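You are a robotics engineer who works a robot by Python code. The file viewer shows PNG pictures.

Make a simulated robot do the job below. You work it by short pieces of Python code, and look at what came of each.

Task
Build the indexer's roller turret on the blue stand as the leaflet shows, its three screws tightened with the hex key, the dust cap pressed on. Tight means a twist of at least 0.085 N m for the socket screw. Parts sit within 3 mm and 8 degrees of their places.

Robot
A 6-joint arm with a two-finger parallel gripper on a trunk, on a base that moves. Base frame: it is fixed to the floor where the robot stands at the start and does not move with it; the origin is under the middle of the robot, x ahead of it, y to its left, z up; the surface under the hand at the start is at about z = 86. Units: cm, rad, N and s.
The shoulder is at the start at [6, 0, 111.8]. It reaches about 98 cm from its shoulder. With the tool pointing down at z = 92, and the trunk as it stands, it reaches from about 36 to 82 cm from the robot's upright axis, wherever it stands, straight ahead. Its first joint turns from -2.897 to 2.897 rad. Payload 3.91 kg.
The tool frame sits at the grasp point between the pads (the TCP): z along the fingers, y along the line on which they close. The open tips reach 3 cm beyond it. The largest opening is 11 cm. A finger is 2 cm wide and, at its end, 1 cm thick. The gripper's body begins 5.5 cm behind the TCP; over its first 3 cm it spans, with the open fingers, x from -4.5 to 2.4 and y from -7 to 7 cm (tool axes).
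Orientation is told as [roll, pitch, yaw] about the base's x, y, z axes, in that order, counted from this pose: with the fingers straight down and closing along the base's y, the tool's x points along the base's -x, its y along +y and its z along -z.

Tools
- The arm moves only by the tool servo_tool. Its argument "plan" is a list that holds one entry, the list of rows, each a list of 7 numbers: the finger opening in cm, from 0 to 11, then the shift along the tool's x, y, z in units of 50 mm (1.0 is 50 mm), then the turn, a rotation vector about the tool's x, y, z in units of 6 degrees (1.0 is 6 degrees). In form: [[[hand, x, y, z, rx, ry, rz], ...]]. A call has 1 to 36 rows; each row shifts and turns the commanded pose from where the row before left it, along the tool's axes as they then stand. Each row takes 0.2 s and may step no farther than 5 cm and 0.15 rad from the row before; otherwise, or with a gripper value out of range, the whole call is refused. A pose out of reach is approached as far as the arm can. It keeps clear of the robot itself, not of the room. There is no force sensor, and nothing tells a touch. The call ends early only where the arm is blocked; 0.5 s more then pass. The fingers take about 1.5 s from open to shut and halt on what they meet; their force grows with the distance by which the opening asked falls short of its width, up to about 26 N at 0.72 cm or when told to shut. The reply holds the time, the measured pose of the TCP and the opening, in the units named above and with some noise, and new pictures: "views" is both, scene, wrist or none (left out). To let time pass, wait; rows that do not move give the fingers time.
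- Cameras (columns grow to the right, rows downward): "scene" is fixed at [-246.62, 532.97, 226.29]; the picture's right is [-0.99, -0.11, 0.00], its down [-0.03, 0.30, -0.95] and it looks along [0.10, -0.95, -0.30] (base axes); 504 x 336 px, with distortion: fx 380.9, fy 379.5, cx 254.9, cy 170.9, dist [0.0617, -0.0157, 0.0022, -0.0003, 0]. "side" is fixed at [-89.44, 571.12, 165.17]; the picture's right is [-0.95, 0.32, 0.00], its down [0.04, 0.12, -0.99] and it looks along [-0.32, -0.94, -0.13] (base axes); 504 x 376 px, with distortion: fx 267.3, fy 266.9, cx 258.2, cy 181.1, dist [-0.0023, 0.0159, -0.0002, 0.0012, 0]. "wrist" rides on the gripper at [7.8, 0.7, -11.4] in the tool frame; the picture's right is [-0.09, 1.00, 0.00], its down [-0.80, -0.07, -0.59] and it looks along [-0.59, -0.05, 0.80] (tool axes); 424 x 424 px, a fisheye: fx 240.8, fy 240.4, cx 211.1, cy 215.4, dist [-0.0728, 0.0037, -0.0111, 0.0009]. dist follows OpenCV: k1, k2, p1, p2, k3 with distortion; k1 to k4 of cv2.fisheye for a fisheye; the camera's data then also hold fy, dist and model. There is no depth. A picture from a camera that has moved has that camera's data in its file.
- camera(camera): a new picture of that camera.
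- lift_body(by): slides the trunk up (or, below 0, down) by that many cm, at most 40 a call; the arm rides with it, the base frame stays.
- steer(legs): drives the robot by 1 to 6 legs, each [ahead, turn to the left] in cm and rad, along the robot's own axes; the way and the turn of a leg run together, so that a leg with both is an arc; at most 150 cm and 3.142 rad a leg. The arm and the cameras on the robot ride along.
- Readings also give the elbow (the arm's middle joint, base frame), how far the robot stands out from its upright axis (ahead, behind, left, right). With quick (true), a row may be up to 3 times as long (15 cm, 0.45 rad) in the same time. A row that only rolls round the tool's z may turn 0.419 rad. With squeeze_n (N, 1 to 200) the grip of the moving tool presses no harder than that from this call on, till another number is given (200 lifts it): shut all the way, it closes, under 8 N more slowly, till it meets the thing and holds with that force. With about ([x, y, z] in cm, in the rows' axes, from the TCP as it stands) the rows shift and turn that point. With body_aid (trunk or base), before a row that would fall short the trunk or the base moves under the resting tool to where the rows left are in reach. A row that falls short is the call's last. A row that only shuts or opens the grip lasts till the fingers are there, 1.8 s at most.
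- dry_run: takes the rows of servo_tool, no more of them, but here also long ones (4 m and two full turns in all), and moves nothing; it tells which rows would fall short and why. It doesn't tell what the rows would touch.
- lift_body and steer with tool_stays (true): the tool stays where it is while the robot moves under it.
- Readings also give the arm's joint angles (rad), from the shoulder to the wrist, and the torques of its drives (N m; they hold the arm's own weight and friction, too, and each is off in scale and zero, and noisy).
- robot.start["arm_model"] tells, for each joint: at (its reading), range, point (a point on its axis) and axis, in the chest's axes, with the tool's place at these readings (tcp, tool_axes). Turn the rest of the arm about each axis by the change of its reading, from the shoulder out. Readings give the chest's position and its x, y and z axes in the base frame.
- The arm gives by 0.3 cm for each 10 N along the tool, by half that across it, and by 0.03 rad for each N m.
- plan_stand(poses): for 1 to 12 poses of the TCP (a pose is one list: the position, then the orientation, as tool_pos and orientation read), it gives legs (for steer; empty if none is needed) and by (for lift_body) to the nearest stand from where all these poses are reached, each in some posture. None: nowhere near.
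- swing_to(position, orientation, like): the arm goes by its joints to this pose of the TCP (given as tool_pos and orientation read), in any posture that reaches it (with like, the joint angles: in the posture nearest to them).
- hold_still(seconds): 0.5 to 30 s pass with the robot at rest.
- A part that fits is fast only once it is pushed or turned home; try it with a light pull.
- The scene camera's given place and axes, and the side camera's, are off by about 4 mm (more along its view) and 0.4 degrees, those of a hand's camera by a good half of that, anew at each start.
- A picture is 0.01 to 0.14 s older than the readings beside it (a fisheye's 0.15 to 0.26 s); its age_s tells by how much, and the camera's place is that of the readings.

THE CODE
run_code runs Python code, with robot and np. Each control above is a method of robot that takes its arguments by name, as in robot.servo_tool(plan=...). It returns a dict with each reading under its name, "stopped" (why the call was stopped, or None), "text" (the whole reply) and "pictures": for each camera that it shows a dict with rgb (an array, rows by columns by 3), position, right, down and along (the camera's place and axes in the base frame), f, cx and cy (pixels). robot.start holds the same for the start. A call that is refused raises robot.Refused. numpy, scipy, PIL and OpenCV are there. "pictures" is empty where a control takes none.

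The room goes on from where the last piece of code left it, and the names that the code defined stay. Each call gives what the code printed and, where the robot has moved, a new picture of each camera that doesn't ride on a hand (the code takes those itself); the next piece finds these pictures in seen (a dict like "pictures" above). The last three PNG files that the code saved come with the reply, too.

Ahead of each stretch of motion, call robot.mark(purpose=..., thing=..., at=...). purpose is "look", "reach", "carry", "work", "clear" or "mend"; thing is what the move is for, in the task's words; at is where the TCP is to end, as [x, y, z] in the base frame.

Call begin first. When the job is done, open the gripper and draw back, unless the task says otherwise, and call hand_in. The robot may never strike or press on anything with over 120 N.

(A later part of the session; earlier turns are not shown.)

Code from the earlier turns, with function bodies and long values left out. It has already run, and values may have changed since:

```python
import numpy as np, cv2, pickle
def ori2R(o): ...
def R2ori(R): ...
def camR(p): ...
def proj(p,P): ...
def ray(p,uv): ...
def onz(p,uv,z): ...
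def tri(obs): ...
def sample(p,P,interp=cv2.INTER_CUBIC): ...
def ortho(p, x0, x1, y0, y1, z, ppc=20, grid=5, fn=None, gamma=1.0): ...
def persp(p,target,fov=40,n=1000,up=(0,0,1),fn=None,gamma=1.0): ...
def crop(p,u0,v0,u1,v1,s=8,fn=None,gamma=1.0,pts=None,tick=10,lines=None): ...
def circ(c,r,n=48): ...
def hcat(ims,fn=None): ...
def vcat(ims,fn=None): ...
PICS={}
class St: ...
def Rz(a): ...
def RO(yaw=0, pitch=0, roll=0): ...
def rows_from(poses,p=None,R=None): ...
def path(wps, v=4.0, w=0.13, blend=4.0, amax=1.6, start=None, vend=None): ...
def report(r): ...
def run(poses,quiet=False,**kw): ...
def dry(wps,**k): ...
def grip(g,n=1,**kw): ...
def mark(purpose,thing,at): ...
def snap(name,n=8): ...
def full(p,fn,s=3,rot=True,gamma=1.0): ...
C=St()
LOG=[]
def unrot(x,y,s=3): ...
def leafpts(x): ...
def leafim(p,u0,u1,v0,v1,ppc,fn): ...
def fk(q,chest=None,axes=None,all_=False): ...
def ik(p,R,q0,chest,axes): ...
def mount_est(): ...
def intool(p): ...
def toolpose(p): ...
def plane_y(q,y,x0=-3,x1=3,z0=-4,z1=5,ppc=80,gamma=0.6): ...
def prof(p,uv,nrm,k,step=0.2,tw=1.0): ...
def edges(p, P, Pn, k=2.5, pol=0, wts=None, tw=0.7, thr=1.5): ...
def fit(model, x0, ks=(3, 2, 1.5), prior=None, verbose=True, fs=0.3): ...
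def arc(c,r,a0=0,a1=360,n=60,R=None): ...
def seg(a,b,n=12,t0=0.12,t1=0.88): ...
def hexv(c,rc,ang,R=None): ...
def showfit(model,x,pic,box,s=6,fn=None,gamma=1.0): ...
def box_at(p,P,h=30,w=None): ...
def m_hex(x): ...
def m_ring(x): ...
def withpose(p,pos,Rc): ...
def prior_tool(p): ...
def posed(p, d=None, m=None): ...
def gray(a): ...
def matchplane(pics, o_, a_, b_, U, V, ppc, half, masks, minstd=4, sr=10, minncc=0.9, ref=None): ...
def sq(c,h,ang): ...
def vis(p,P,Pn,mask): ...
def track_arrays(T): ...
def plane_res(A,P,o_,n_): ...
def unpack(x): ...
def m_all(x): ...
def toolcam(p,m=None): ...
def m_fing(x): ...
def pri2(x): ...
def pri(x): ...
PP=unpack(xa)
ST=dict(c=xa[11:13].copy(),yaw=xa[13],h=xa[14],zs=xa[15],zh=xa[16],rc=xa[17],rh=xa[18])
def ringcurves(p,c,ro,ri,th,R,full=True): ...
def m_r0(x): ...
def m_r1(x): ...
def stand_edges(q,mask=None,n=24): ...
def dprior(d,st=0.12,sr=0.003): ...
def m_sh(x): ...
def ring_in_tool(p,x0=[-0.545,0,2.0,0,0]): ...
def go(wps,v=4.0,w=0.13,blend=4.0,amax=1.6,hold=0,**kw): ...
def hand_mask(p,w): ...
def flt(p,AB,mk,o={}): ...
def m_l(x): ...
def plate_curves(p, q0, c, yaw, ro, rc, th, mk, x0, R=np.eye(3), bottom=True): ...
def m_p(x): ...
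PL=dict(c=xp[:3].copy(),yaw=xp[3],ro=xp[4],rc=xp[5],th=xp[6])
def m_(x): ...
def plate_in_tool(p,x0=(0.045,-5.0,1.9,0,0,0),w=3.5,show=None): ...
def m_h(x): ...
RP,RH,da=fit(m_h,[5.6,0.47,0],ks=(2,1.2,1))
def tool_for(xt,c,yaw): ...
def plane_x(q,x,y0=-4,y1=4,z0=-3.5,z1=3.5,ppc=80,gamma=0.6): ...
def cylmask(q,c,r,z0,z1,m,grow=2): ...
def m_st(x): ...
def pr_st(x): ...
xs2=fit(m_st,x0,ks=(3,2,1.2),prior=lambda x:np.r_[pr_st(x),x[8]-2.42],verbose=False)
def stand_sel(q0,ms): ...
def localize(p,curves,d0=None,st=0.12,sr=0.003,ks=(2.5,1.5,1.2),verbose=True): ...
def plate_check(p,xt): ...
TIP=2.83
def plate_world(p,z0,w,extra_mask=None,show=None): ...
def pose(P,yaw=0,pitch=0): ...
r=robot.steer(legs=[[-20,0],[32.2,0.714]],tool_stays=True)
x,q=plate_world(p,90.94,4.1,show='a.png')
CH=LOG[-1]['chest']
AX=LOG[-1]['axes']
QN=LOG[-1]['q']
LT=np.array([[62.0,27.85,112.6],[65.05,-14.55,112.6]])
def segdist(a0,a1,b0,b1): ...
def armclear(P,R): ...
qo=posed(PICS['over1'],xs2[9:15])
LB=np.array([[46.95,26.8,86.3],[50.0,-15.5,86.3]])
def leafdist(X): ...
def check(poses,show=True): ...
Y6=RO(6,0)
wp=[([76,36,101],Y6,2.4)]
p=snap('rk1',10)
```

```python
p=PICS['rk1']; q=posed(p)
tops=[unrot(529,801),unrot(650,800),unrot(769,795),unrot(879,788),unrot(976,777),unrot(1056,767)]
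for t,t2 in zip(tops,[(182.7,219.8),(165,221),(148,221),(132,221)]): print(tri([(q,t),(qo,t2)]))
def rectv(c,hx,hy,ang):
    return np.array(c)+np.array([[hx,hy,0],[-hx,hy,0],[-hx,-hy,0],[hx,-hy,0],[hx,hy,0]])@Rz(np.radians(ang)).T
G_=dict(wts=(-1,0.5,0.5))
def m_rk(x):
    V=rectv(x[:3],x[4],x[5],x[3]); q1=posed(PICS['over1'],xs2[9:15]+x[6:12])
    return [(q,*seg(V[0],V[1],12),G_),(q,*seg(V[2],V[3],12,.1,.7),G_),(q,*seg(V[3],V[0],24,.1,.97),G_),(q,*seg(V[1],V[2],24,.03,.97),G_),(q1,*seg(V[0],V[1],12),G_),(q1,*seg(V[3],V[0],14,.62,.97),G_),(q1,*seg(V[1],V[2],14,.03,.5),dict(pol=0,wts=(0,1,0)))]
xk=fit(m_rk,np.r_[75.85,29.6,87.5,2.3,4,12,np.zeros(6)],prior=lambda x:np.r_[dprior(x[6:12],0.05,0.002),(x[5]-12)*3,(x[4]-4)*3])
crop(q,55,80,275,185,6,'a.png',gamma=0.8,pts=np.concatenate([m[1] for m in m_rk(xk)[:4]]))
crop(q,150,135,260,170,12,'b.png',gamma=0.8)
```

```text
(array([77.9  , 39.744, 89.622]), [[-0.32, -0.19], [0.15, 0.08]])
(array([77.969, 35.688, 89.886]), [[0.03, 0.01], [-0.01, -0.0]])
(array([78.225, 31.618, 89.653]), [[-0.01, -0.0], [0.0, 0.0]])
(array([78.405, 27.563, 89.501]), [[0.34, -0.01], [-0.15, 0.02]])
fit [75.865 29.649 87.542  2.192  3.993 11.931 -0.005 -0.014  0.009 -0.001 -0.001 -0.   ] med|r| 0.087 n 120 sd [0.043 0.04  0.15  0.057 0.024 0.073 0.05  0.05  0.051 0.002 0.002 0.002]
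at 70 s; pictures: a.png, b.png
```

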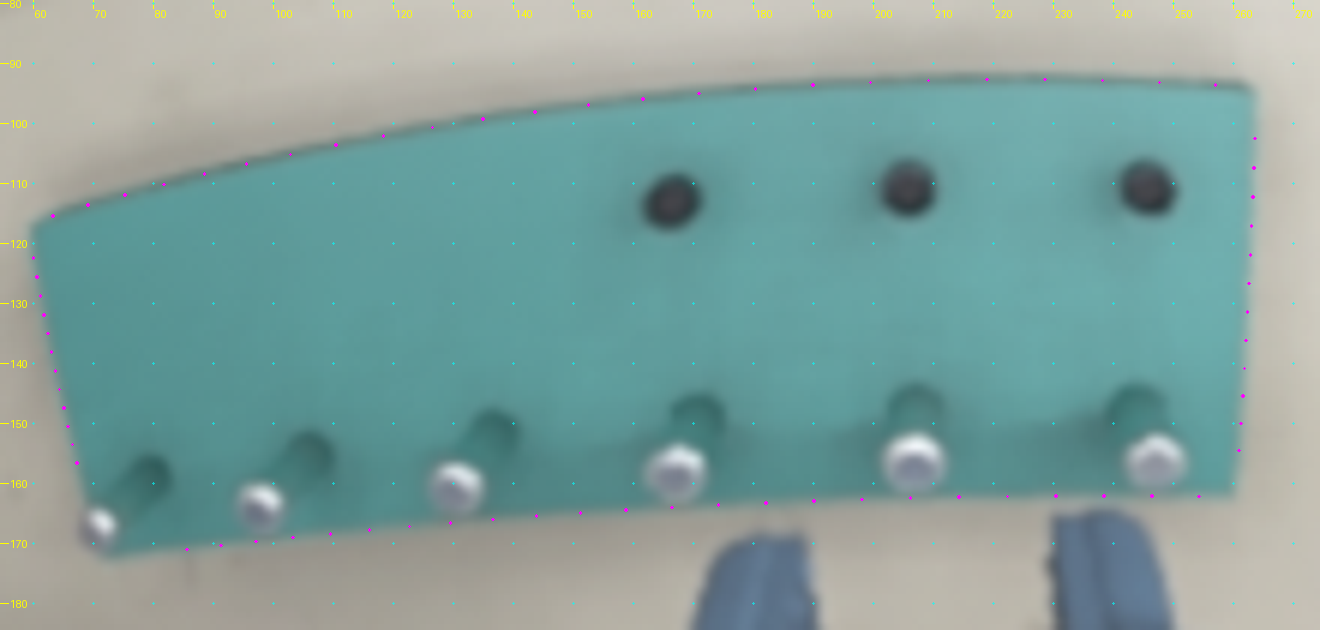

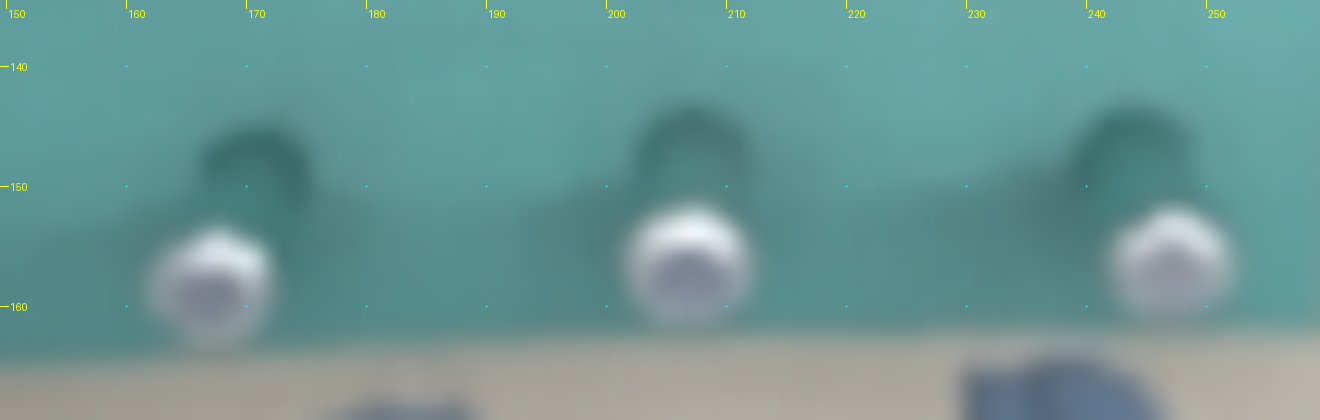

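```python
RK=dict(c=np.array([75.885,29.625,87.45]),yaw=2.19,hx=4.0,hy=11.975)
def rk_pt(x,y,z=0): return RK['c']+Rz(np.radians(RK['yaw']))@np.array([x,y,z],float)
PINS=[rk_pt(2,10-4*i) for i in range(6)]; SCR=[rk_pt(-2,10-4*i) for i in range(3)]
def rack_sel(q0,mk):
    V=rectv(RK['c'],RK['hx'],RK['hy'],RK['yaw']); out=[]
    for P_ in PINS: mk=cylmask(q0,P_,0.55,87.4,90.1,mk,1)
    for i in range(4):
        n=40 if i in(1,3) else 16; A,B=seg(V[i],V[i+1],n,.04,.96); nn=(V[i]+V[i+1])/2-RK['c']; nn/=np.linalg.norm(nn)
        f=(q0['position']-A)@nn/np.linalg.norm(q0['position']-A,axis=1); ok=vis(q0,A,B,mk)&((f<0.02)|(f>0.16))
        if ok.any(): out.append((A[ok],B[ok],dict(wts=(0,1,0)) if f.mean()>0.05 else G_))
    return out
def m_rk2(x):
    RK['c']=np.r_[x[:2],87.45]; RK['yaw']=x[2]; RK['hx'],RK['hy']=x[3:5]; V=rectv(RK['c'],x[3],x[4],x[2])
    return [(q,*seg(V[0],V[1],12),G_),(q,*seg(V[2],V[3],12,.1,.7),G_),(q,*seg(V[3],V[0],24,.1,.97),G_),(q,*seg(V[1],V[2],24,.03,.97),G_)]
m_rk2(fit(m_rk2,[75.885,29.625,2.19,4,12])); PINS=[rk_pt(2,10-4*i) for i in range(6)]; SCR=[rk_pt(-2,10-4*i) for i in range(3)]
print(np.array(PINS))
for z in (89.8,89.9): print((onz(q,np.array(tops),z)-np.array(PINS))[:,:2].T)
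print('tool-cmd',q['tp']-p['cp'])
G=PINS[0]*[1,1,0]+[0,0,90.0-1.5+TIP]
go([(G+[0,0,4],Y6,2.2),(G,Y6,2.2,1.5)],v=3,amax=1.0,blend=2,hold=2)
p=snap('pin0a',8); q0=posed(p); q=localize(p,rack_sel(q0,hand_mask(p,2.2)))
print('tool-cmd',q['tp']-p['cp'],'pin base in tool',q['tR'].T@(PINS[0]-q['tp']))
hcat([crop(q,120,90,300,250,4,pts=np.concatenate([c[0] for c in q['curves']]),gamma=0.8),crop(q,190,145,235,205,12,pts=np.r_[circ(PINS[0],.5,12),circ(PINS[0]+[0,0,2.4],.5,12)],gamma=0.8)],'a.png')
```

```text
fit [75.893 29.626  2.201  4.01  11.975] med|r| 0.069 n 72 sd [0.007 0.01  0.058 0.007 0.01 ]
[[77.507 39.695 87.45 ]
 [77.661 35.698 87.45 ]
 [77.814 31.701 87.45 ]
 [77.968 27.704 87.45 ]
 [78.121 23.707 87.45 ]
 [78.275 19.71  87.45 ]]
[[ 0.34   0.343  0.35   0.31   0.345  0.309]
 [ 0.053 -0.014 -0.054 -0.07  -0.1    0.001]]
[[ 0.299  0.302  0.308  0.268  0.302  0.266]
 [ 0.037 -0.012 -0.035 -0.033 -0.045  0.074]]
tool-cmd [-0.033  0.016  0.004]
t 71.7 pos [77.54 39.8  91.41] err [0.033 0.105 0.08 ] rot err [-0.     0.001 -0.004] ori [0.  0.1 5.8] w 2.21 stopped None
   q [0.305, 1.096, 0.0, 1.176, 0.002, 0.871, 0.304] tau [-0.61, -23.18, 0.45, -8.82, 0.05, 0.14, -0.11]
fit [-0.053 -0.007 -0.115  0.     0.     0.001] med|r| 0.096 n 36 sd [0.046 0.017 0.07  0.003 0.003 0.002]
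tool-cmd [-0.056  0.072 -0.073] pin base in tool [-0.048 -0.076  3.807]
at 72 s; pictures: scene, side, a.png
```

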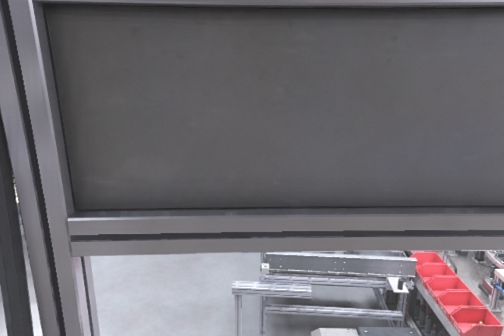

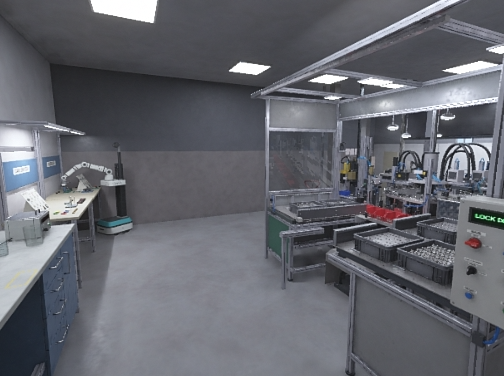

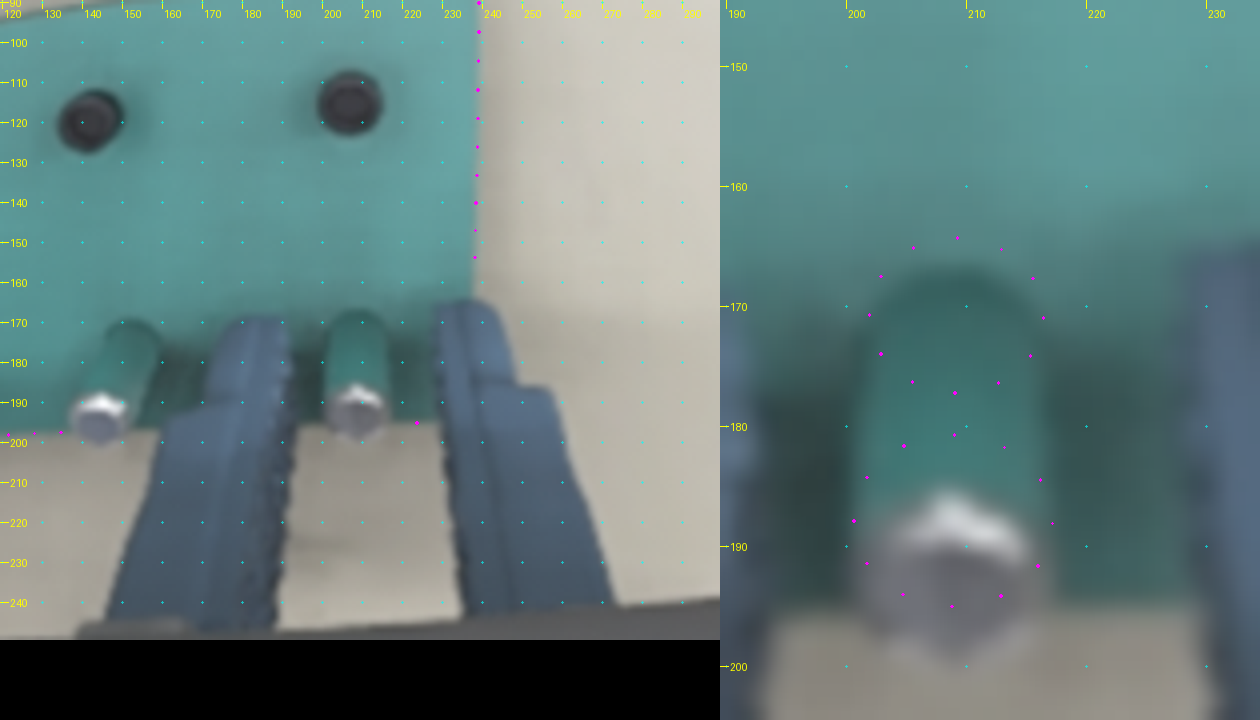

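```python
PINS=[rk_pt(2.3,10-4*i) for i in range(6)]
grip(0)
p=snap('pin0b',8); q=localize(p,rack_sel(posed(p),hand_mask(p,1.0))); PP['pin0b']=q
print('tool-cmd',q['tp']-p['cp'],'pin base in tool',q['tR'].T@(PINS[0]-q['tp']))
HOLES=[PL['cw']+RP*np.array([np.cos(t),np.sin(t),0]) for t in np.radians(ST['yaw']-0.1+30+60*np.arange(6))]
print(np.array(HOLES))
H0=HOLES[2]
mark('carry','pin 1',H0+[0,0,4])
T=H0+[-0.35,0,7.2]
wp=[(C.p+[0,0,2.5],Y6,0,1.5),(C.p+[-3,0.5,8.5],Y6,0),(T+[4,0,2],Y6,0),(T,Y6,0,2)]
check(path(wp,blend=3))
go(wp,blend=3,hold=2)
p2=snap('pin0c',10)
hcat([crop(p,190,145,235,205,12,gamma=0.7),crop(p2,190,145,235,205,12,gamma=0.7)],'a.png'); full(p2,'b.png')
```

```text
t 72.5 pos [77.57 39.82 91.36] err [0.063 0.125 0.03 ] rot err [-0.     0.001 -0.004] ori [0.  0.1 5.8] w 0.86 stopped None
   q [0.305, 1.098, 0.0, 1.175, 0.0, 0.871, 0.304] tau [-0.43, -23.32, 0.51, -9.59, 0.06, 0.24, -0.01]
fit [-0.058 -0.068 -0.086 -0.001  0.     0.001] med|r| 0.051 n 34 sd [0.045 0.017 0.069 0.003 0.003 0.002]
tool-cmd [-0.047  0.02  -0.07 ] pin base in tool [-0.345 -0.041  3.81 ]
[[48.802 43.021 90.94 ]
 [43.7   45.286 90.94 ]
 [39.188 42.    90.94 ]
 [39.778 36.449 90.94 ]
 [44.88  34.184 90.94 ]
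 [49.392 37.47  90.94 ]]
{'fore': 7.74, 'wrist': 8.67, 'body': 5.96, 'cam': 9.89, 'fing': 12.62, 'wall': 48.09, 'limit': 0.24, 'reach': -0.0}
t 76.3 pos [38.84 42.14 98.36] err [0.002 0.14  0.22 ] rot err [-0.     0.001 -0.004] ori [0.  0.1 5.8] w 0.86 stopped None
   q [-0.175, 0.461, 0.0, 2.323, 0.003, 0.358, 0.782] tau [-0.28, -12.98, 0.42, -5.68, 0.1, 0.28, -0.04]
at 76 s; pictures: scene, side, a.png, b.png
```

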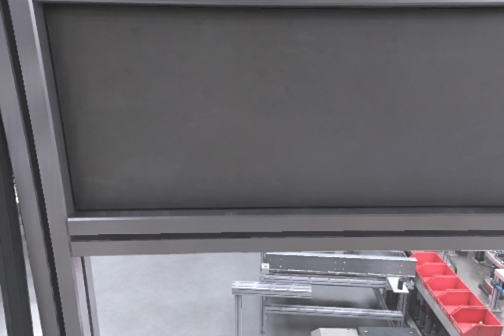

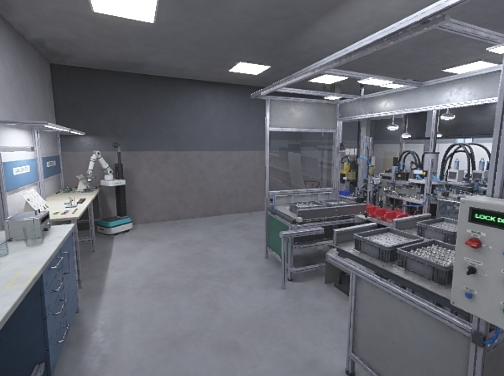

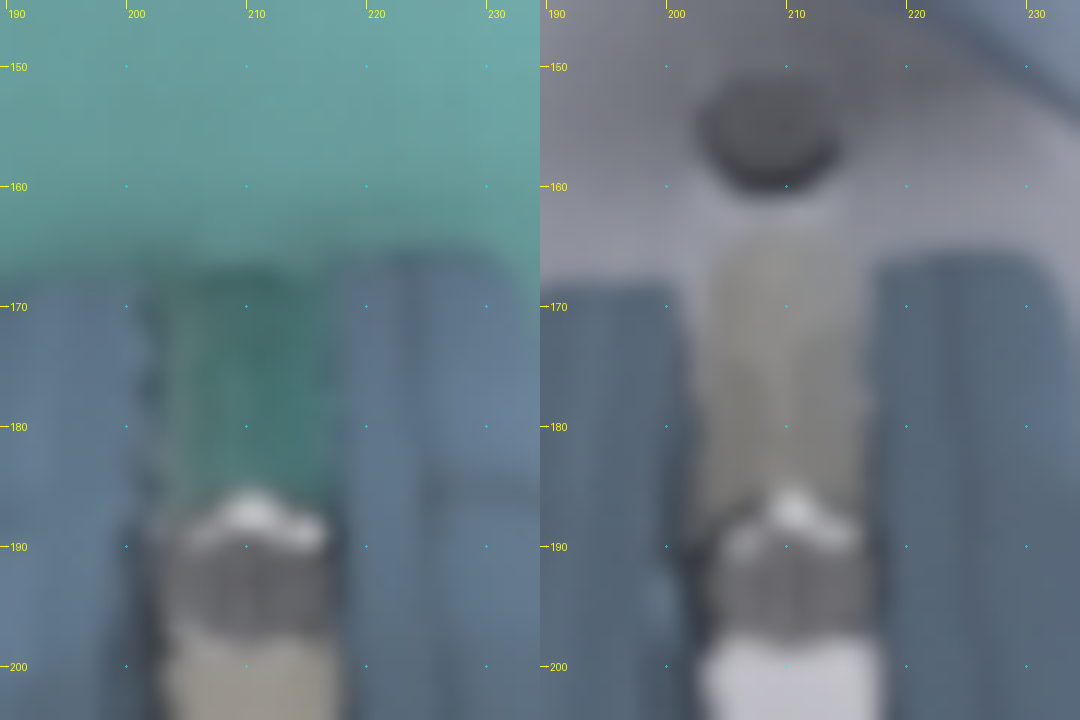

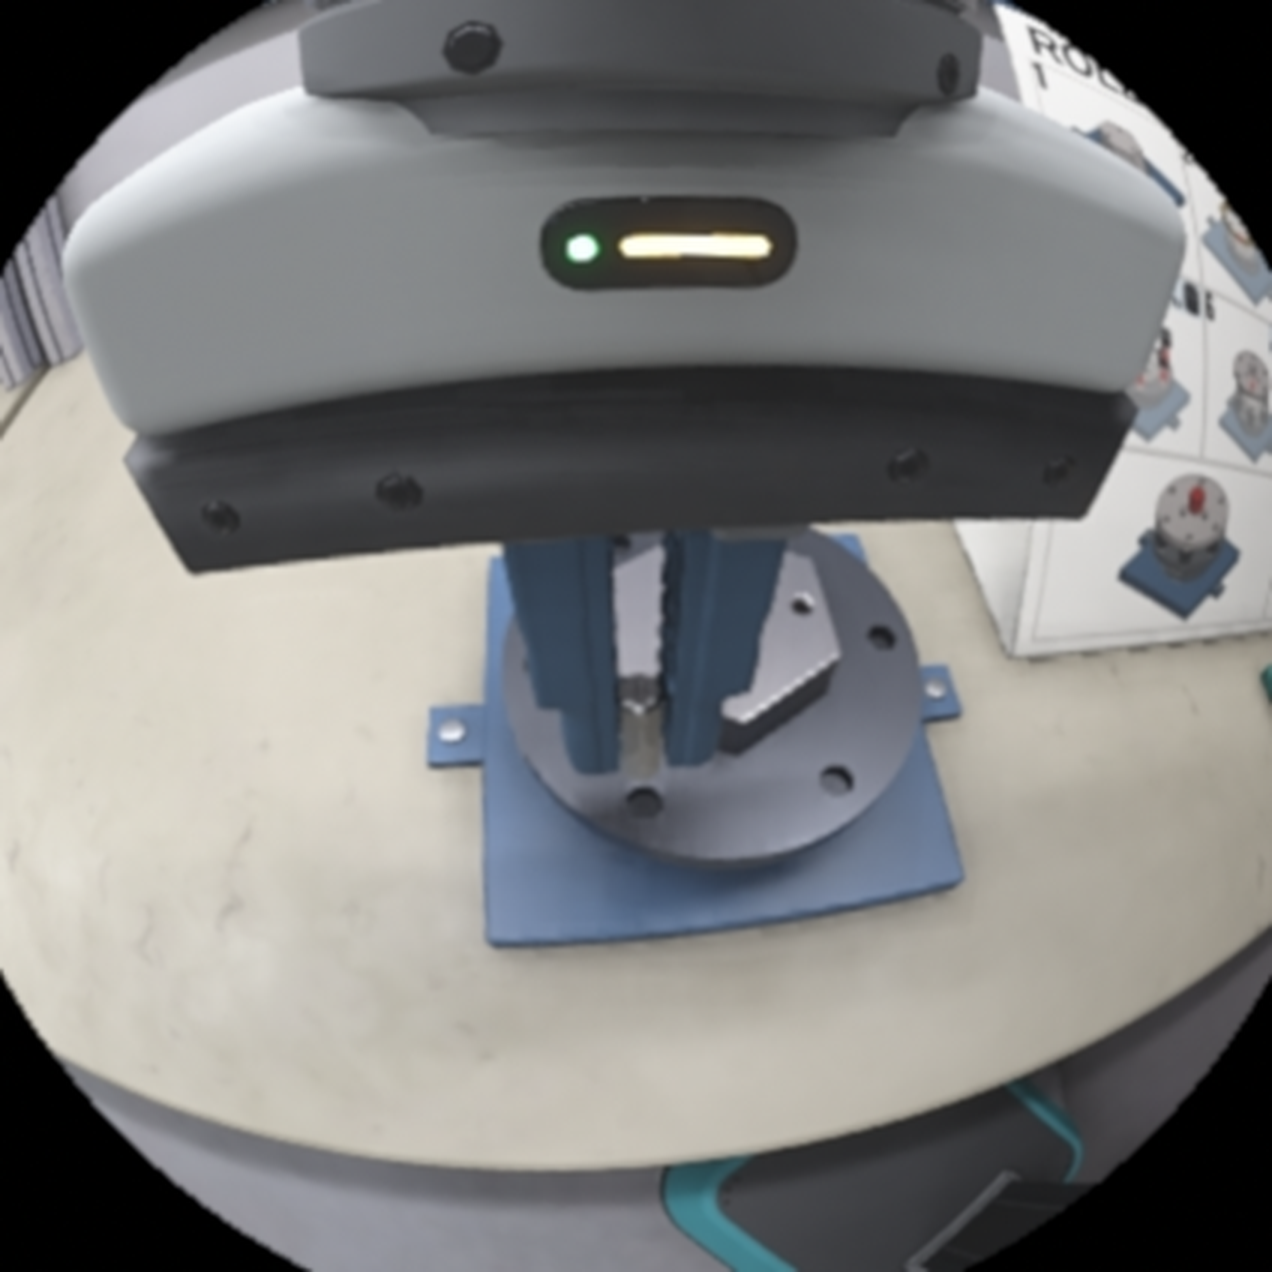

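```python
tc=toolcam(p2)
print(onz(tc,(210,199.0),1.41), onz(tc,(210,186),1.41))
for z in (4.3,4.5,4.7,4.9): print(z,onz(tc,(209.5,163.3),z))
print(onz(tc,(209.5,166.3),3.81))
def turret_sel(q0,mk,occ=()):
    z0=PL['cw'][2]
    for c,r,za,zb in occ: mk=cylmask(q0,c,r,za,zb,mk,1)
    ms=cylmask(q0,ST['c'],PL['ro'],z0-1,z0,mk); ms=cylmask(q0,ST['c'],3.7,z0,ST['zh'],ms)
    out=stand_sel(q0,ms); mh=cylmask(q0,ST['c'],3.5,z0,ST['zh'],mk,1); c0=PL['cw']; cam=q0['position']
    A,B=arc(c0,PL['ro'],0,360,90); f=((cam-A)*(A-c0)).sum(1)/PL['ro']/np.linalg.norm(cam-A,axis=1)
    ok=vis(q0,A,None,mh)&((f<0.02)|(f>0.2)); out.append((A[ok],B[ok],{}))
    for h in HOLES:
        A,B=arc(h,RH,0,360,16)
        if vis(q0,A,None,mh).all(): out.append((A,B,dict(thr=3)))
    H=hexv([*ST['c'],ST['zh']],ST['rc'],ST['yaw'])
    for i in range(6):
        A,B=seg(H[i],H[i+1],10); ok=vis(q0,A,None,mk)
        if ok.any(): out.append((A[ok],B[ok],dict(thr=3)))
    return out
q=localize(p2,turret_sel(posed(p2),hand_mask(p2,0.9))); PP['pin0c']=q
print('tool-cmd',q['tp']-p2['cp'],np.degrees(R2ori(q['tR'])),'hole in tool',q['tR'].T@(H0-q['tp']))
def hole_fit(q,h):
    x=fit(lambda x:[(q,*arc([x[0],x[1],h[2]],x[2],0,360,24),dict(thr=2))],[h[0],h[1],RH],ks=(1.5,1.2),verbose=False); return x
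print(hole_fit(q,H0)-np.r_[H0[:2],0])
crop(q,95,95,285,255,6,'a.png',pts=np.concatenate([c[0] for c in q['curves']]),gamma=0.8)
```

```text
[-0.842 -0.082  1.41 ] [0.084 0.    1.41 ]
4.3 [ 0.309 -0.026  4.3  ]
4.5 [ 0.221 -0.035  4.5  ]
4.7 [ 0.133 -0.044  4.7  ]
4.9 [ 0.045 -0.053  4.9  ]
[ 0.298 -0.024  3.81 ]
fit [-0.013  0.05   0.101 -0.    -0.002 -0.002] med|r| 0.141 n 113 sd [0.022 0.02  0.02  0.002 0.003 0.002]
tool-cmd [-0.016  0.126  0.166] [-0.033 -0.048  5.76 ] hole in tool [-0.346 -0.157  7.366]
[ 0.01  -0.018  0.49 ]
at 76 s; pictures: a.png
```

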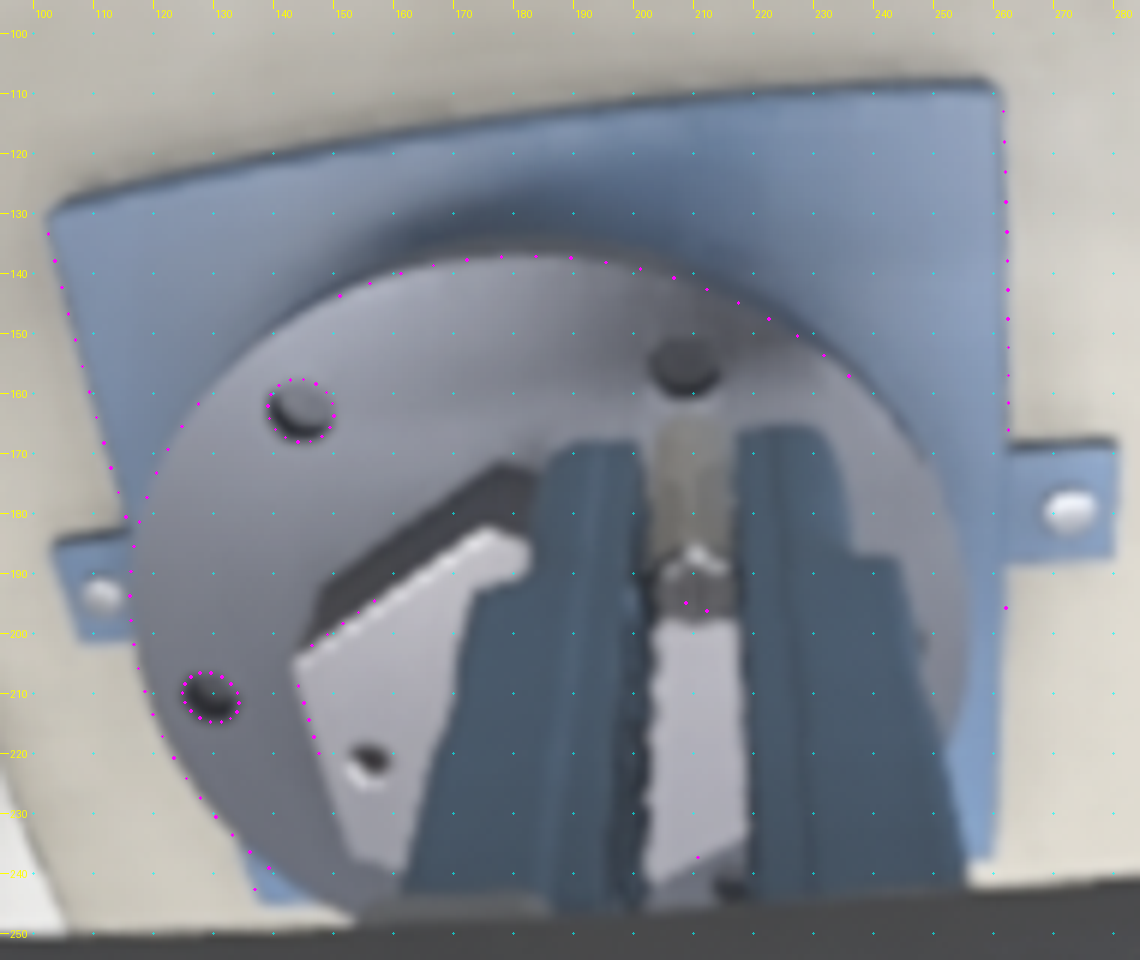

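```python
qa=localize(PICS['pin0a'],rack_sel(posed(PICS['pin0a']),hand_mask(PICS['pin0a'],2.2)),verbose=False); qk=posed(PICS['rk1'])
ims=[]
for qq,idx in [(qa,[1,2,3,4]),(qk,[1,3,4,5])]:
    row=[]
    for i in idx:
        P_=PINS[i]; b=box_at(qq,P_+[0,0,1.3],20 if qq is qa else 15)
        im=crop(qq,*b,s=8 if qq is qa else 11,pts=np.r_[circ(P_,.475,14),circ(P_+[0,0,2.4],.475,14)],gamma=0.8,tick=0); row.append(im)
    ims.append(hcat(row))
vcat(ims,'a.png')
```

```text
at 76 s; pictures: a.png
```

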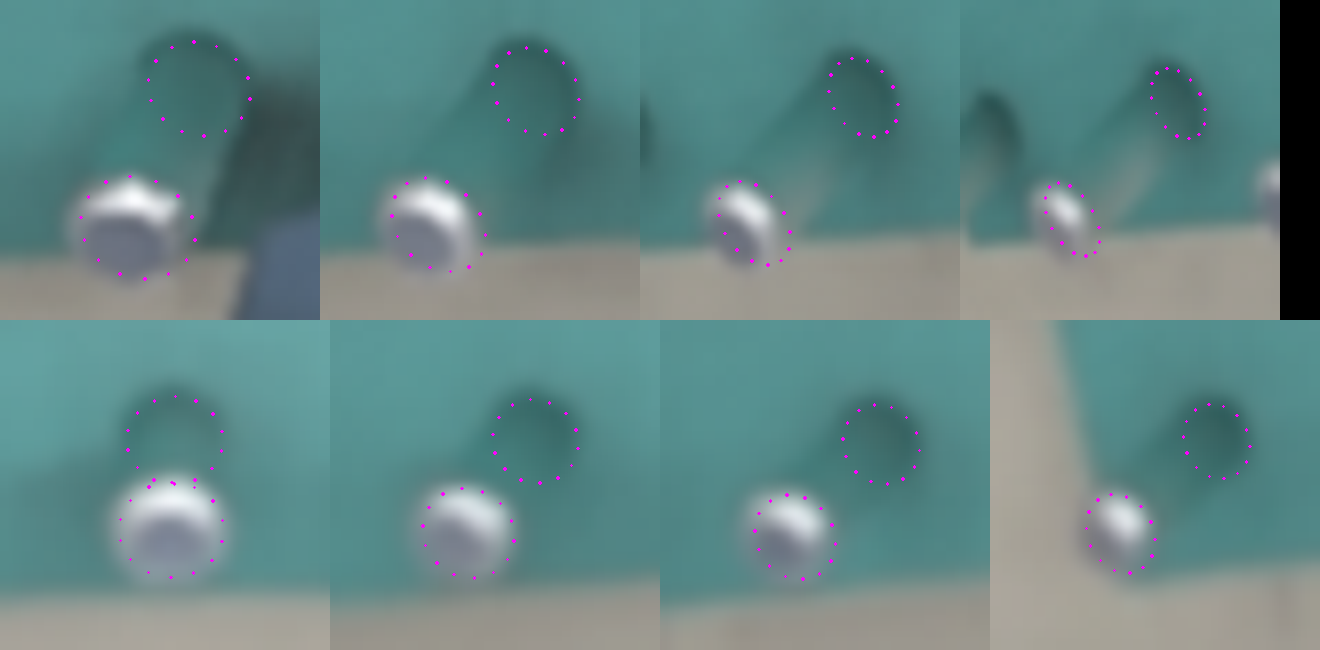

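```python
pin_t=np.array([-0.34,-0.03,4.87])
def offset_to(q,pt,target):
    return np.array(target)-(q['tp']+q['tR']@pt)
Hf=H0+[0.005,-0.01,0]
d=offset_to(q,pin_t,Hf+[0,0,0.3]); print(d)
go([(C.p+d,None,0)],v=1.2,amax=0.7,hold=2)
p=snap('pin0d',8); q=localize(p,turret_sel(posed(p),hand_mask(p,0.9),occ=[(H0,0.6,91,95)]))
d=offset_to(q,pin_t,Hf); print('tool-cmd',q['tp']-p['cp'],'to go',d)
crop(q,190,145,235,205,12,'a.png',gamma=0.7,pts=circ(Hf,0.5,16))
```

```text
[ 0.026 -0.137 -2.196]
t 77.4 pos [38.82 42.03 96.1 ] err [-0.044  0.168  0.156] rot err [-0.     0.001 -0.004] ori [0.  0.1 5.8] w 0.86 stopped None
   q [-0.173, 0.518, 0.0, 2.327, 0.003, 0.297, 0.778] tau [-0.85, -13.89, 0.24, -4.16, -0.02, 0.17, 0.03]
fit [-0.058  0.034  0.076  0.    -0.001  0.   ] med|r| 0.135 n 105 sd [0.015 0.017 0.018 0.002 0.002 0.002]
tool-cmd [-0.036  0.099  0.132] to go [ 0.021  0.021 -0.266]
at 77 s; pictures: scene, side, a.png
```

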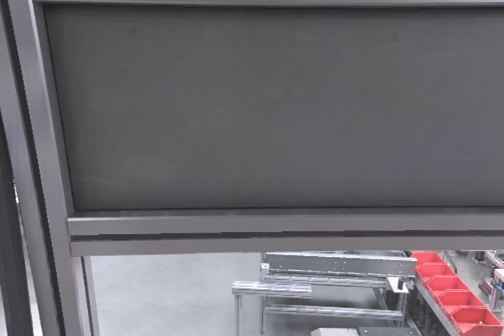

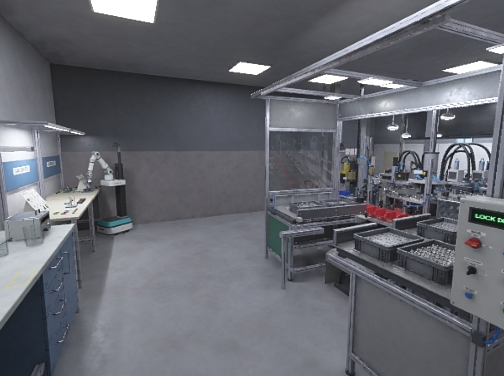

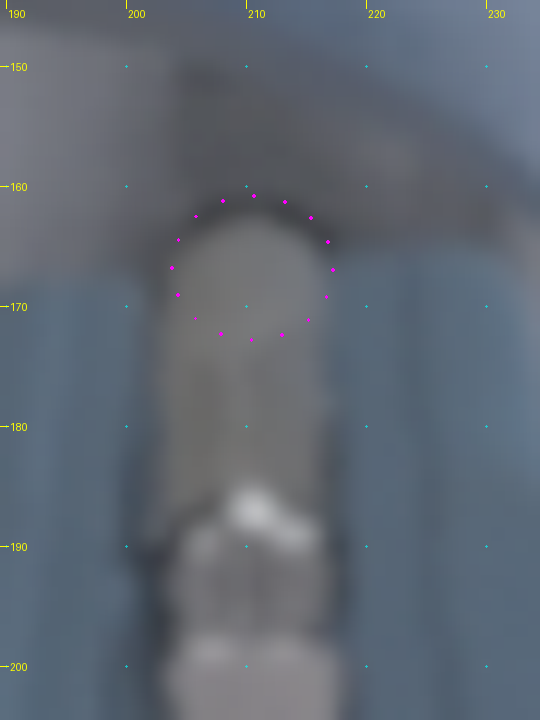

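```python
mark('work','pin 1',C.p+[0,0,-0.9])
go([(C.p+[0.02,0.02,-1.15],None,0)],v=0.35,amax=0.3,hold=2)
p=snap('pin0e',8); p['contact']=True; q=localize(p,turret_sel(posed(p),hand_mask(p,0.9),occ=[(H0,0.6,91,95)]),st=0.2)
d=offset_to(q,pin_t,Hf); print('tool-cmd',q['tp']-p['cp'],'to go',d)
crop(q,190,145,235,205,12,'a.png',gamma=0.7,pts=circ(Hf,0.5,16))
```

```text
t 78.7 pos [38.83 42.02 94.84] err [-0.054  0.138  0.046] rot err [-0.001 -0.002 -0.004] ori [-0.1 -0.1  5.8] w 0.86 stopped None
   q [-0.173, 0.552, 0.0, 2.323, -0.005, 0.267, 0.789] tau [-2.01, -13.01, 0.96, -3.45, -0.01, 0.3, -0.02]
fit [ 0.032 -0.031  0.07   0.    -0.002 -0.   ] med|r| 0.142 n 98 sd [0.016 0.017 0.016 0.002 0.003 0.002]
tool-cmd [0.031 0.11  0.132] to go [-0.086 -0.005  0.882]
at 79 s; pictures: scene, side, a.png
```

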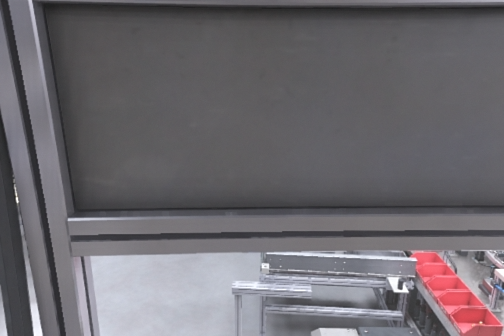

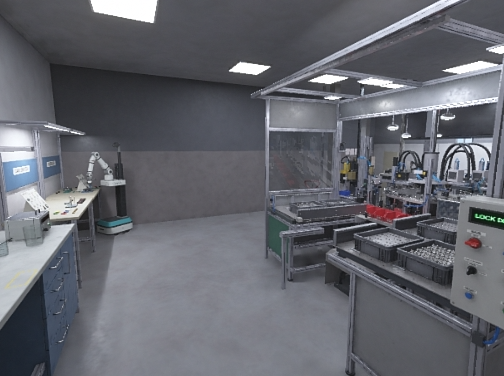

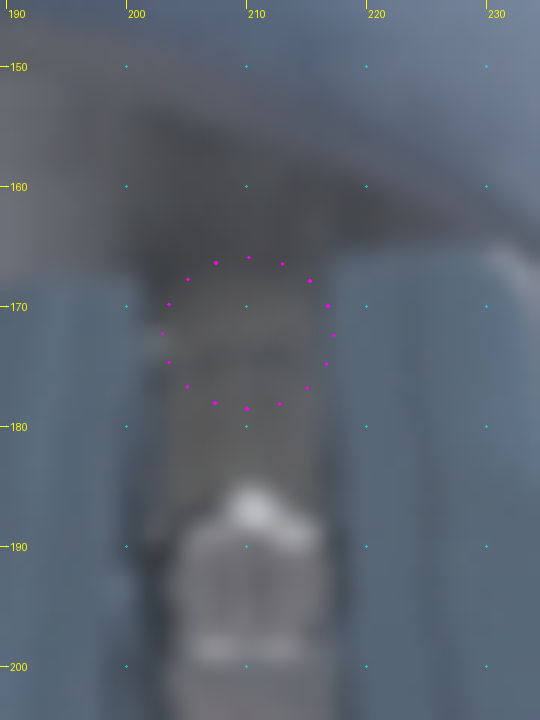

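```python
go([(C.p+[0.07,0.0,-0.45],None,0)],v=0.25,amax=0.3,hold=2)
p=snap('pin0f',8); p['contact']=True; q=localize(p,turret_sel(posed(p),hand_mask(p,0.9),occ=[(H0,0.6,91,95)]),st=0.2)
d=offset_to(q,pin_t,Hf); print('tool-cmd',q['tp']-p['cp'],'to go',d,q['tp'])
crop(q,190,145,235,205,12,'a.png',gamma=0.7,pts=circ(Hf,0.5,16))
```

```text
t 79.6 pos [38.81 42.03 94.65] err [-0.144  0.148  0.306] rot err [ 0.     0.    -0.002] ori [0.  0.  5.9] w 0.86 stopped None
   q [-0.169, 0.557, 0.0, 2.321, 0.003, 0.264, 0.777] tau [-0.8, -10.8, 0.74, -2.41, 0.01, 0.12, 0.01]
fit [ 0.06  -0.036  0.083  0.    -0.001 -0.   ] med|r| 0.11 n 97 sd [0.014 0.015 0.015 0.002 0.003 0.002]
tool-cmd [-0.028  0.084  0.443] to go [-0.085  0.014  1.022] [38.926 41.966 94.787]
at 80 s; pictures: scene, side, a.png
```

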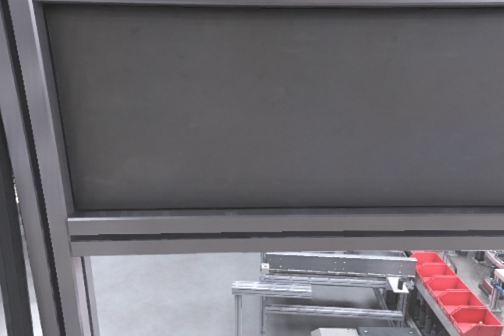

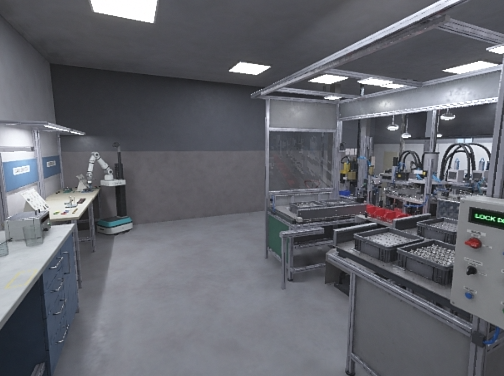

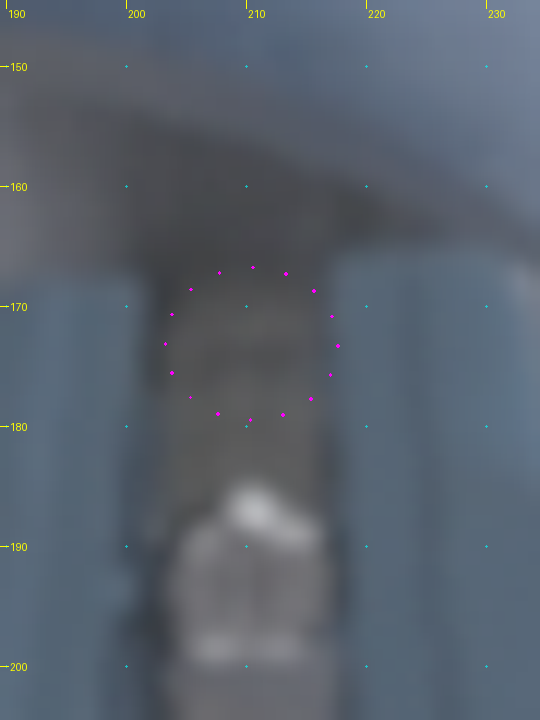

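```python
PINS=[rk_pt(2.21,10-4*i) for i in range(6)]
placed=[2]
OFF_R=np.array([-0.05,0.06,-0.07]); OFF_S=np.array([-0.02,0.10,0.13])
def release_to(wp,opening,unload=0.28,blend=3,v=4.0,n=3,hold=2,check_=True):
    p0_=C.p.copy(); pre=[(p0_+[0,0,unload*min(1,(k+1)/2)],C.R,opening) for k in range(n)]
    ps=path(wp,v=v,blend=blend,start=(pre[-1][0],C.R,opening))
    if check_:
        w=check(ps); assert min(w[k] for k in ['fore','wrist','body','cam','fing','wall'])>0.8 and w['reach']>-0.01 and w['limit']>0.03
    return run(pre+ps+[ps[-1]]*hold)
def goc(wp,**kw):
    w=check(path(wp,**{k:v for k,v in kw.items() if k in('v','w','blend','amax')})); assert min(w[k] for k in ['fore','wrist','body','cam','fing','wall'])>0.8 and w['reach']>-0.01 and w['limit']>0.03
    return go(wp,**kw)
def pin_occ(): return [(HOLES[k],0.6,90.9,93.9) for k in placed]
def pin_fetch(i):
    G=PINS[i]*[1,1,0]+[-0.1,0,91.26]-OFF_R
    mark('clear','pin %d'%i,C.p+[0,0,3.5])
    p0_=C.p.copy(); run([(p0_+[0,0,0.14],C.R,2.2),(p0_+[0,0,0.28],C.R,2.2)],) if False else None
    wp=[(C.p*[1,1,0]+[0,0,99],Y6,2.2,2.5),([56,40,99],Y6,2.2)]
    if G[1]<34: wp+=[([74,39,97.5],Y6,2.2)]
    wp+=[(G+[0,0,4.5],Y6,2.2),(G,Y6,2.2,1.5)]
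    mark('reach','pin %d'%(i+1),G)
    release_to(wp,2.2)
    p=snap('pin%da'%i,6); q=localize(p,rack_sel(posed(p),hand_mask(p,2.2))); pt=q['tR'].T@(PINS[i]-q['tp'])
    print('tool-cmd',q['tp']-p['cp'],'pin base in tool',pt)
    return q,pt
q,pt=pin_fetch(1)
crop(q,180,145,245,210,10,'a.png',pts=np.r_[circ(PINS[1],.5,12),circ(PINS[1]+[0,0,2.5],.5,12)],gamma=0.8)
```

```text
{'fore': 6.04, 'wrist': 6.3, 'body': 3.86, 'cam': 6.74, 'fing': 10.0, 'wall': 45.9, 'limit': 0.24, 'reach': -0.0}
t 84.1 pos [77.92 35.7  91.49] err [0.1   0.054 0.16 ] rot err [ 0.     0.    -0.002] ori [0.  0.  5.9] w 2.25 stopped None
   q [0.365, 1.066, 0.0, 1.239, 0.002, 0.836, 0.244] tau [-0.95, -23.07, 0.55, -8.92, 0.02, 0.04, -0.03]
fit [-0.089 -0.101 -0.057 -0.     0.001  0.001] med|r| 0.061 n 48 sd [0.026 0.028 0.034 0.003 0.003 0.002]
tool-cmd [-0.007 -0.059 -0.003] pin base in tool [-0.068  0.114  3.877]
at 84 s; pictures: scene, side, a.png
```

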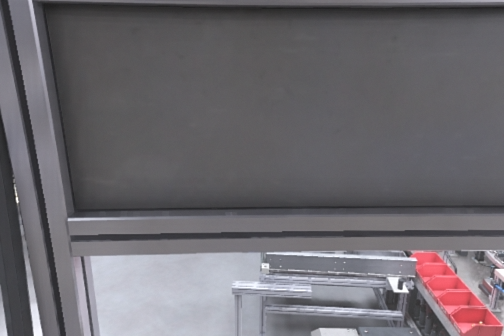

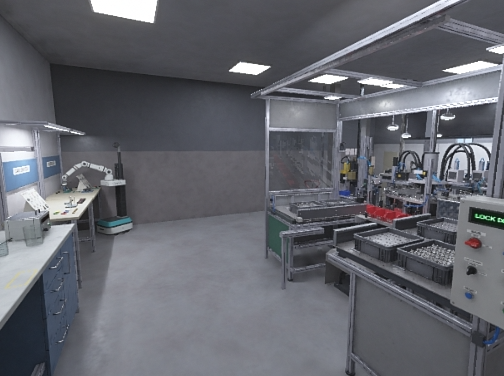

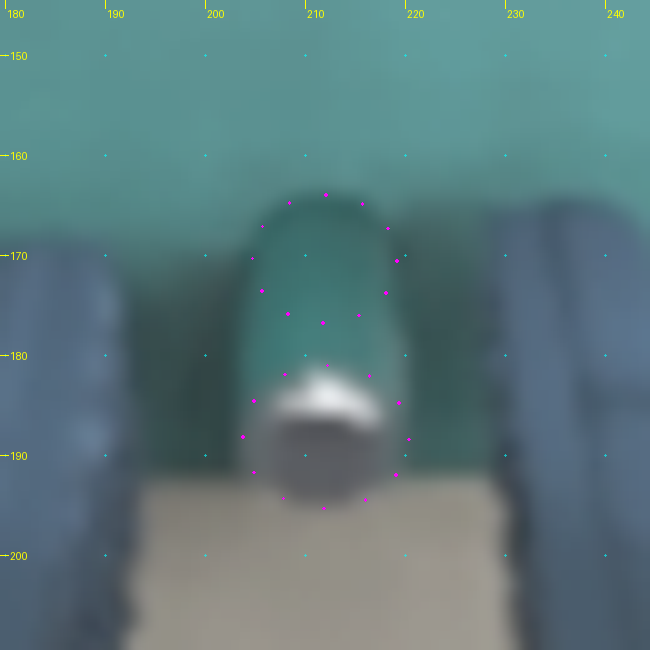

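```python
def pin_carry(i,k,pt):
    grip(0)
    p=snap('pin%db'%i,6); q=localize(p,rack_sel(posed(p),hand_mask(p,1.0))); pt2=q['tR'].T@(PINS[i]-q['tp']); print('pin base in tool',pt2)
    pin_t=np.array([(pt[0]+pt2[0])/2,-0.025,pt2[2]+0.84])
    T=HOLES[k]+[0,0,0.4]-Y6@pin_t-OFF_S
    mark('carry','pin %d'%(i+1),T-[0,0,1.2])
    wp=[(C.p+[0,0,2],Y6,0,1.5)]
    if C.p[1]<34: wp+=[(C.p+[-0.3,1,5.5],Y6,0),([74,39,98.5],Y6,0)]
    else: wp+=[(C.p+[-2,0.5,7],Y6,0)]
    if HOLES[k][1]<37: wp+=[([56,39,100],Y6,0)]
    wp+=[(T*[1,1,0]+[0.5,0,100],Y6,0),(T,Y6,0,1.5)]
    goc(wp,blend=3,hold=2)
    p2=snap('pin%dc'%i,8); q2=localize(p2,turret_sel(posed(p2),hand_mask(p2,0.9),occ=pin_occ()+[(HOLES[k],0.6,91,95)]))
    d=offset_to(q2,pin_t,HOLES[k]); print('pin_t',pin_t,'tool-cmd',q2['tp']-p2['cp'],'to go',d)
    pw=q2['tp']+q2['tR']@pin_t
    hcat([crop(q2,190,145,235,205,10,gamma=0.7,pts=np.r_[circ(HOLES[k],0.5,16)]),crop(q2,190,145,235,205,10,gamma=0.7,pts=np.r_[circ(pw+[0,0,.22],0.5,12),circ(pw+[0,0,3.34],0.5,12)]),crop(q2,90,80,330,260,3,gamma=0.8,pts=np.concatenate([c[0] for c in q2['curves']]),tick=0)],'a.png')
    return pin_t,d
pin_t,d=pin_carry(1,3,pt)
```

```text
t 84.9 pos [77.78 35.87 91.37] err [-0.04   0.224  0.04 ] rot err [-0.     0.002 -0.002] ori [0.  0.1 5.9] w 0.84 stopped None
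   q [0.365, 1.066, 0.0, 1.243, 0.002, 0.833, 0.244] tau [-0.79, -22.77, 0.24, -9.07, 0.12, 0.2, -0.08]
fit [-0.073 -0.107 -0.059  0.    -0.001  0.002] med|r| 0.061 n 50 sd [0.026 0.026 0.031 0.002 0.003 0.002]
pin base in tool [-0.141  0.075  3.883]
{'fore': 6.62, 'wrist': 5.68, 'body': 3.07, 'cam': 6.36, 'fing': 10.1, 'wall': 45.98, 'limit': 0.14, 'reach': -0.0}
t 89.1 pos [39.76 36.46 96.  ] err [0.069 0.097 0.067] rot err [-0.     0.002 -0.002] ori [0.  0.1 5.9] w 0.84 stopped None
   q [-0.049, 0.483, 0.0, 2.428, 0.003, 0.23, 0.654] tau [-1.77, -12.06, 0.48, -4.17, 0.01, 0.24, -0.01]
fit [ 0.014 -0.042  0.096 -0.001 -0.004  0.002] med|r| 0.13 n 102 sd [0.02  0.017 0.018 0.002 0.003 0.002]
pin_t [-0.105 -0.025  4.723] tool-cmd [ 0.054 -0.012  0.09 ] to go [-0.092  0.114 -0.36 ]
at 89 s; pictures: scene, side, a.png
```

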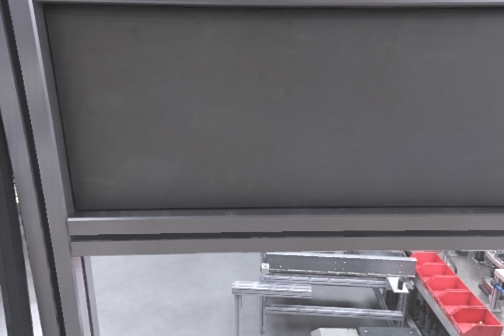

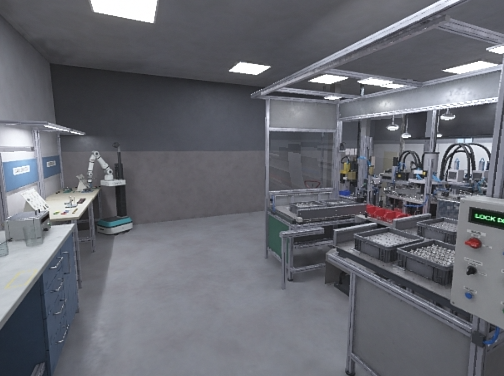

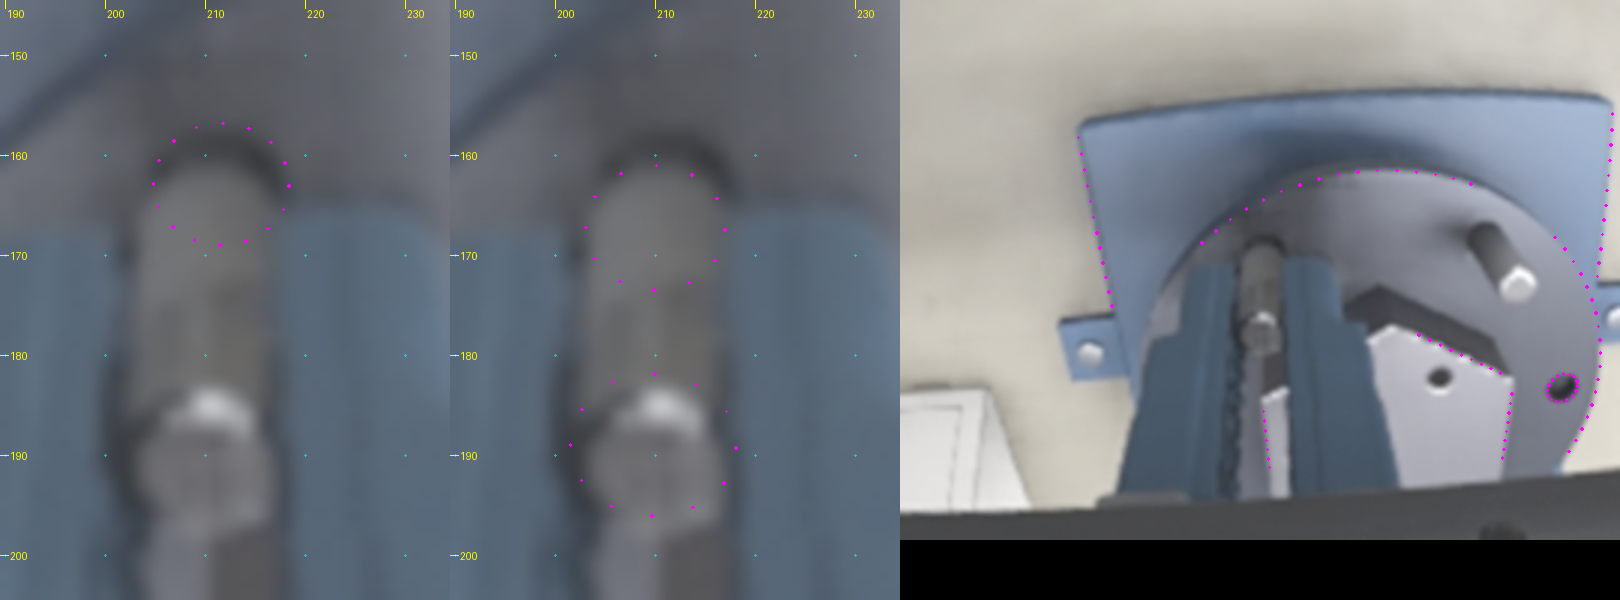

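```python
def pin_insert(i,k,pin_t,d):
    mark('work','pin %d'%(i+1),C.p+d+[0,0,-0.8])
    p1=C.p+[d[0],d[1],-0.05]
    go([(p1,None,0,0.2),(C.p+d+[0,0,-0.8-0.28],None,0,0.4)],amax=0.3,blend=0.06,hold=2)
    p=snap('pin%de'%i,6); p['contact']=True; q=localize(p,turret_sel(posed(p),hand_mask(p,0.9),occ=pin_occ()+[(HOLES[k],0.6,91,95)]),st=0.2)
    dd=offset_to(q,pin_t,HOLES[k]); print('tool-cmd',q['tp']-p['cp'],'lateral',dd[:2],'depth',dd[2])
    pw=q['tp']+q['tR']@pin_t
    crop(q,190,145,235,205,10,'a.png',gamma=0.7,pts=np.r_[circ(HOLES[k]+[0,0,2.54],0.5,12)])
    return dd
dd=pin_insert(1,3,pin_t,d)
```

```text
t 90.6 pos [39.67 36.56 94.77] err [0.071 0.083 0.278] rot err [-0.     0.002 -0.002] ori [0.  0.1 5.9] w 0.84 stopped None
   q [-0.051, 0.52, 0.0, 2.424, 0.003, 0.199, 0.656] tau [-0.94, -11.23, 0.14, -3.24, 0.11, -0.06, -0.06]
fit [-0.009 -0.039  0.079 -0.001 -0.006  0.003] med|r| 0.115 n 90 sd [0.016 0.017 0.017 0.002 0.003 0.002]
tool-cmd [ 0.063 -0.015  0.352] lateral [-0.017  0.003] depth 0.8180073828431915
at 91 s; pictures: scene, side, a.png
```

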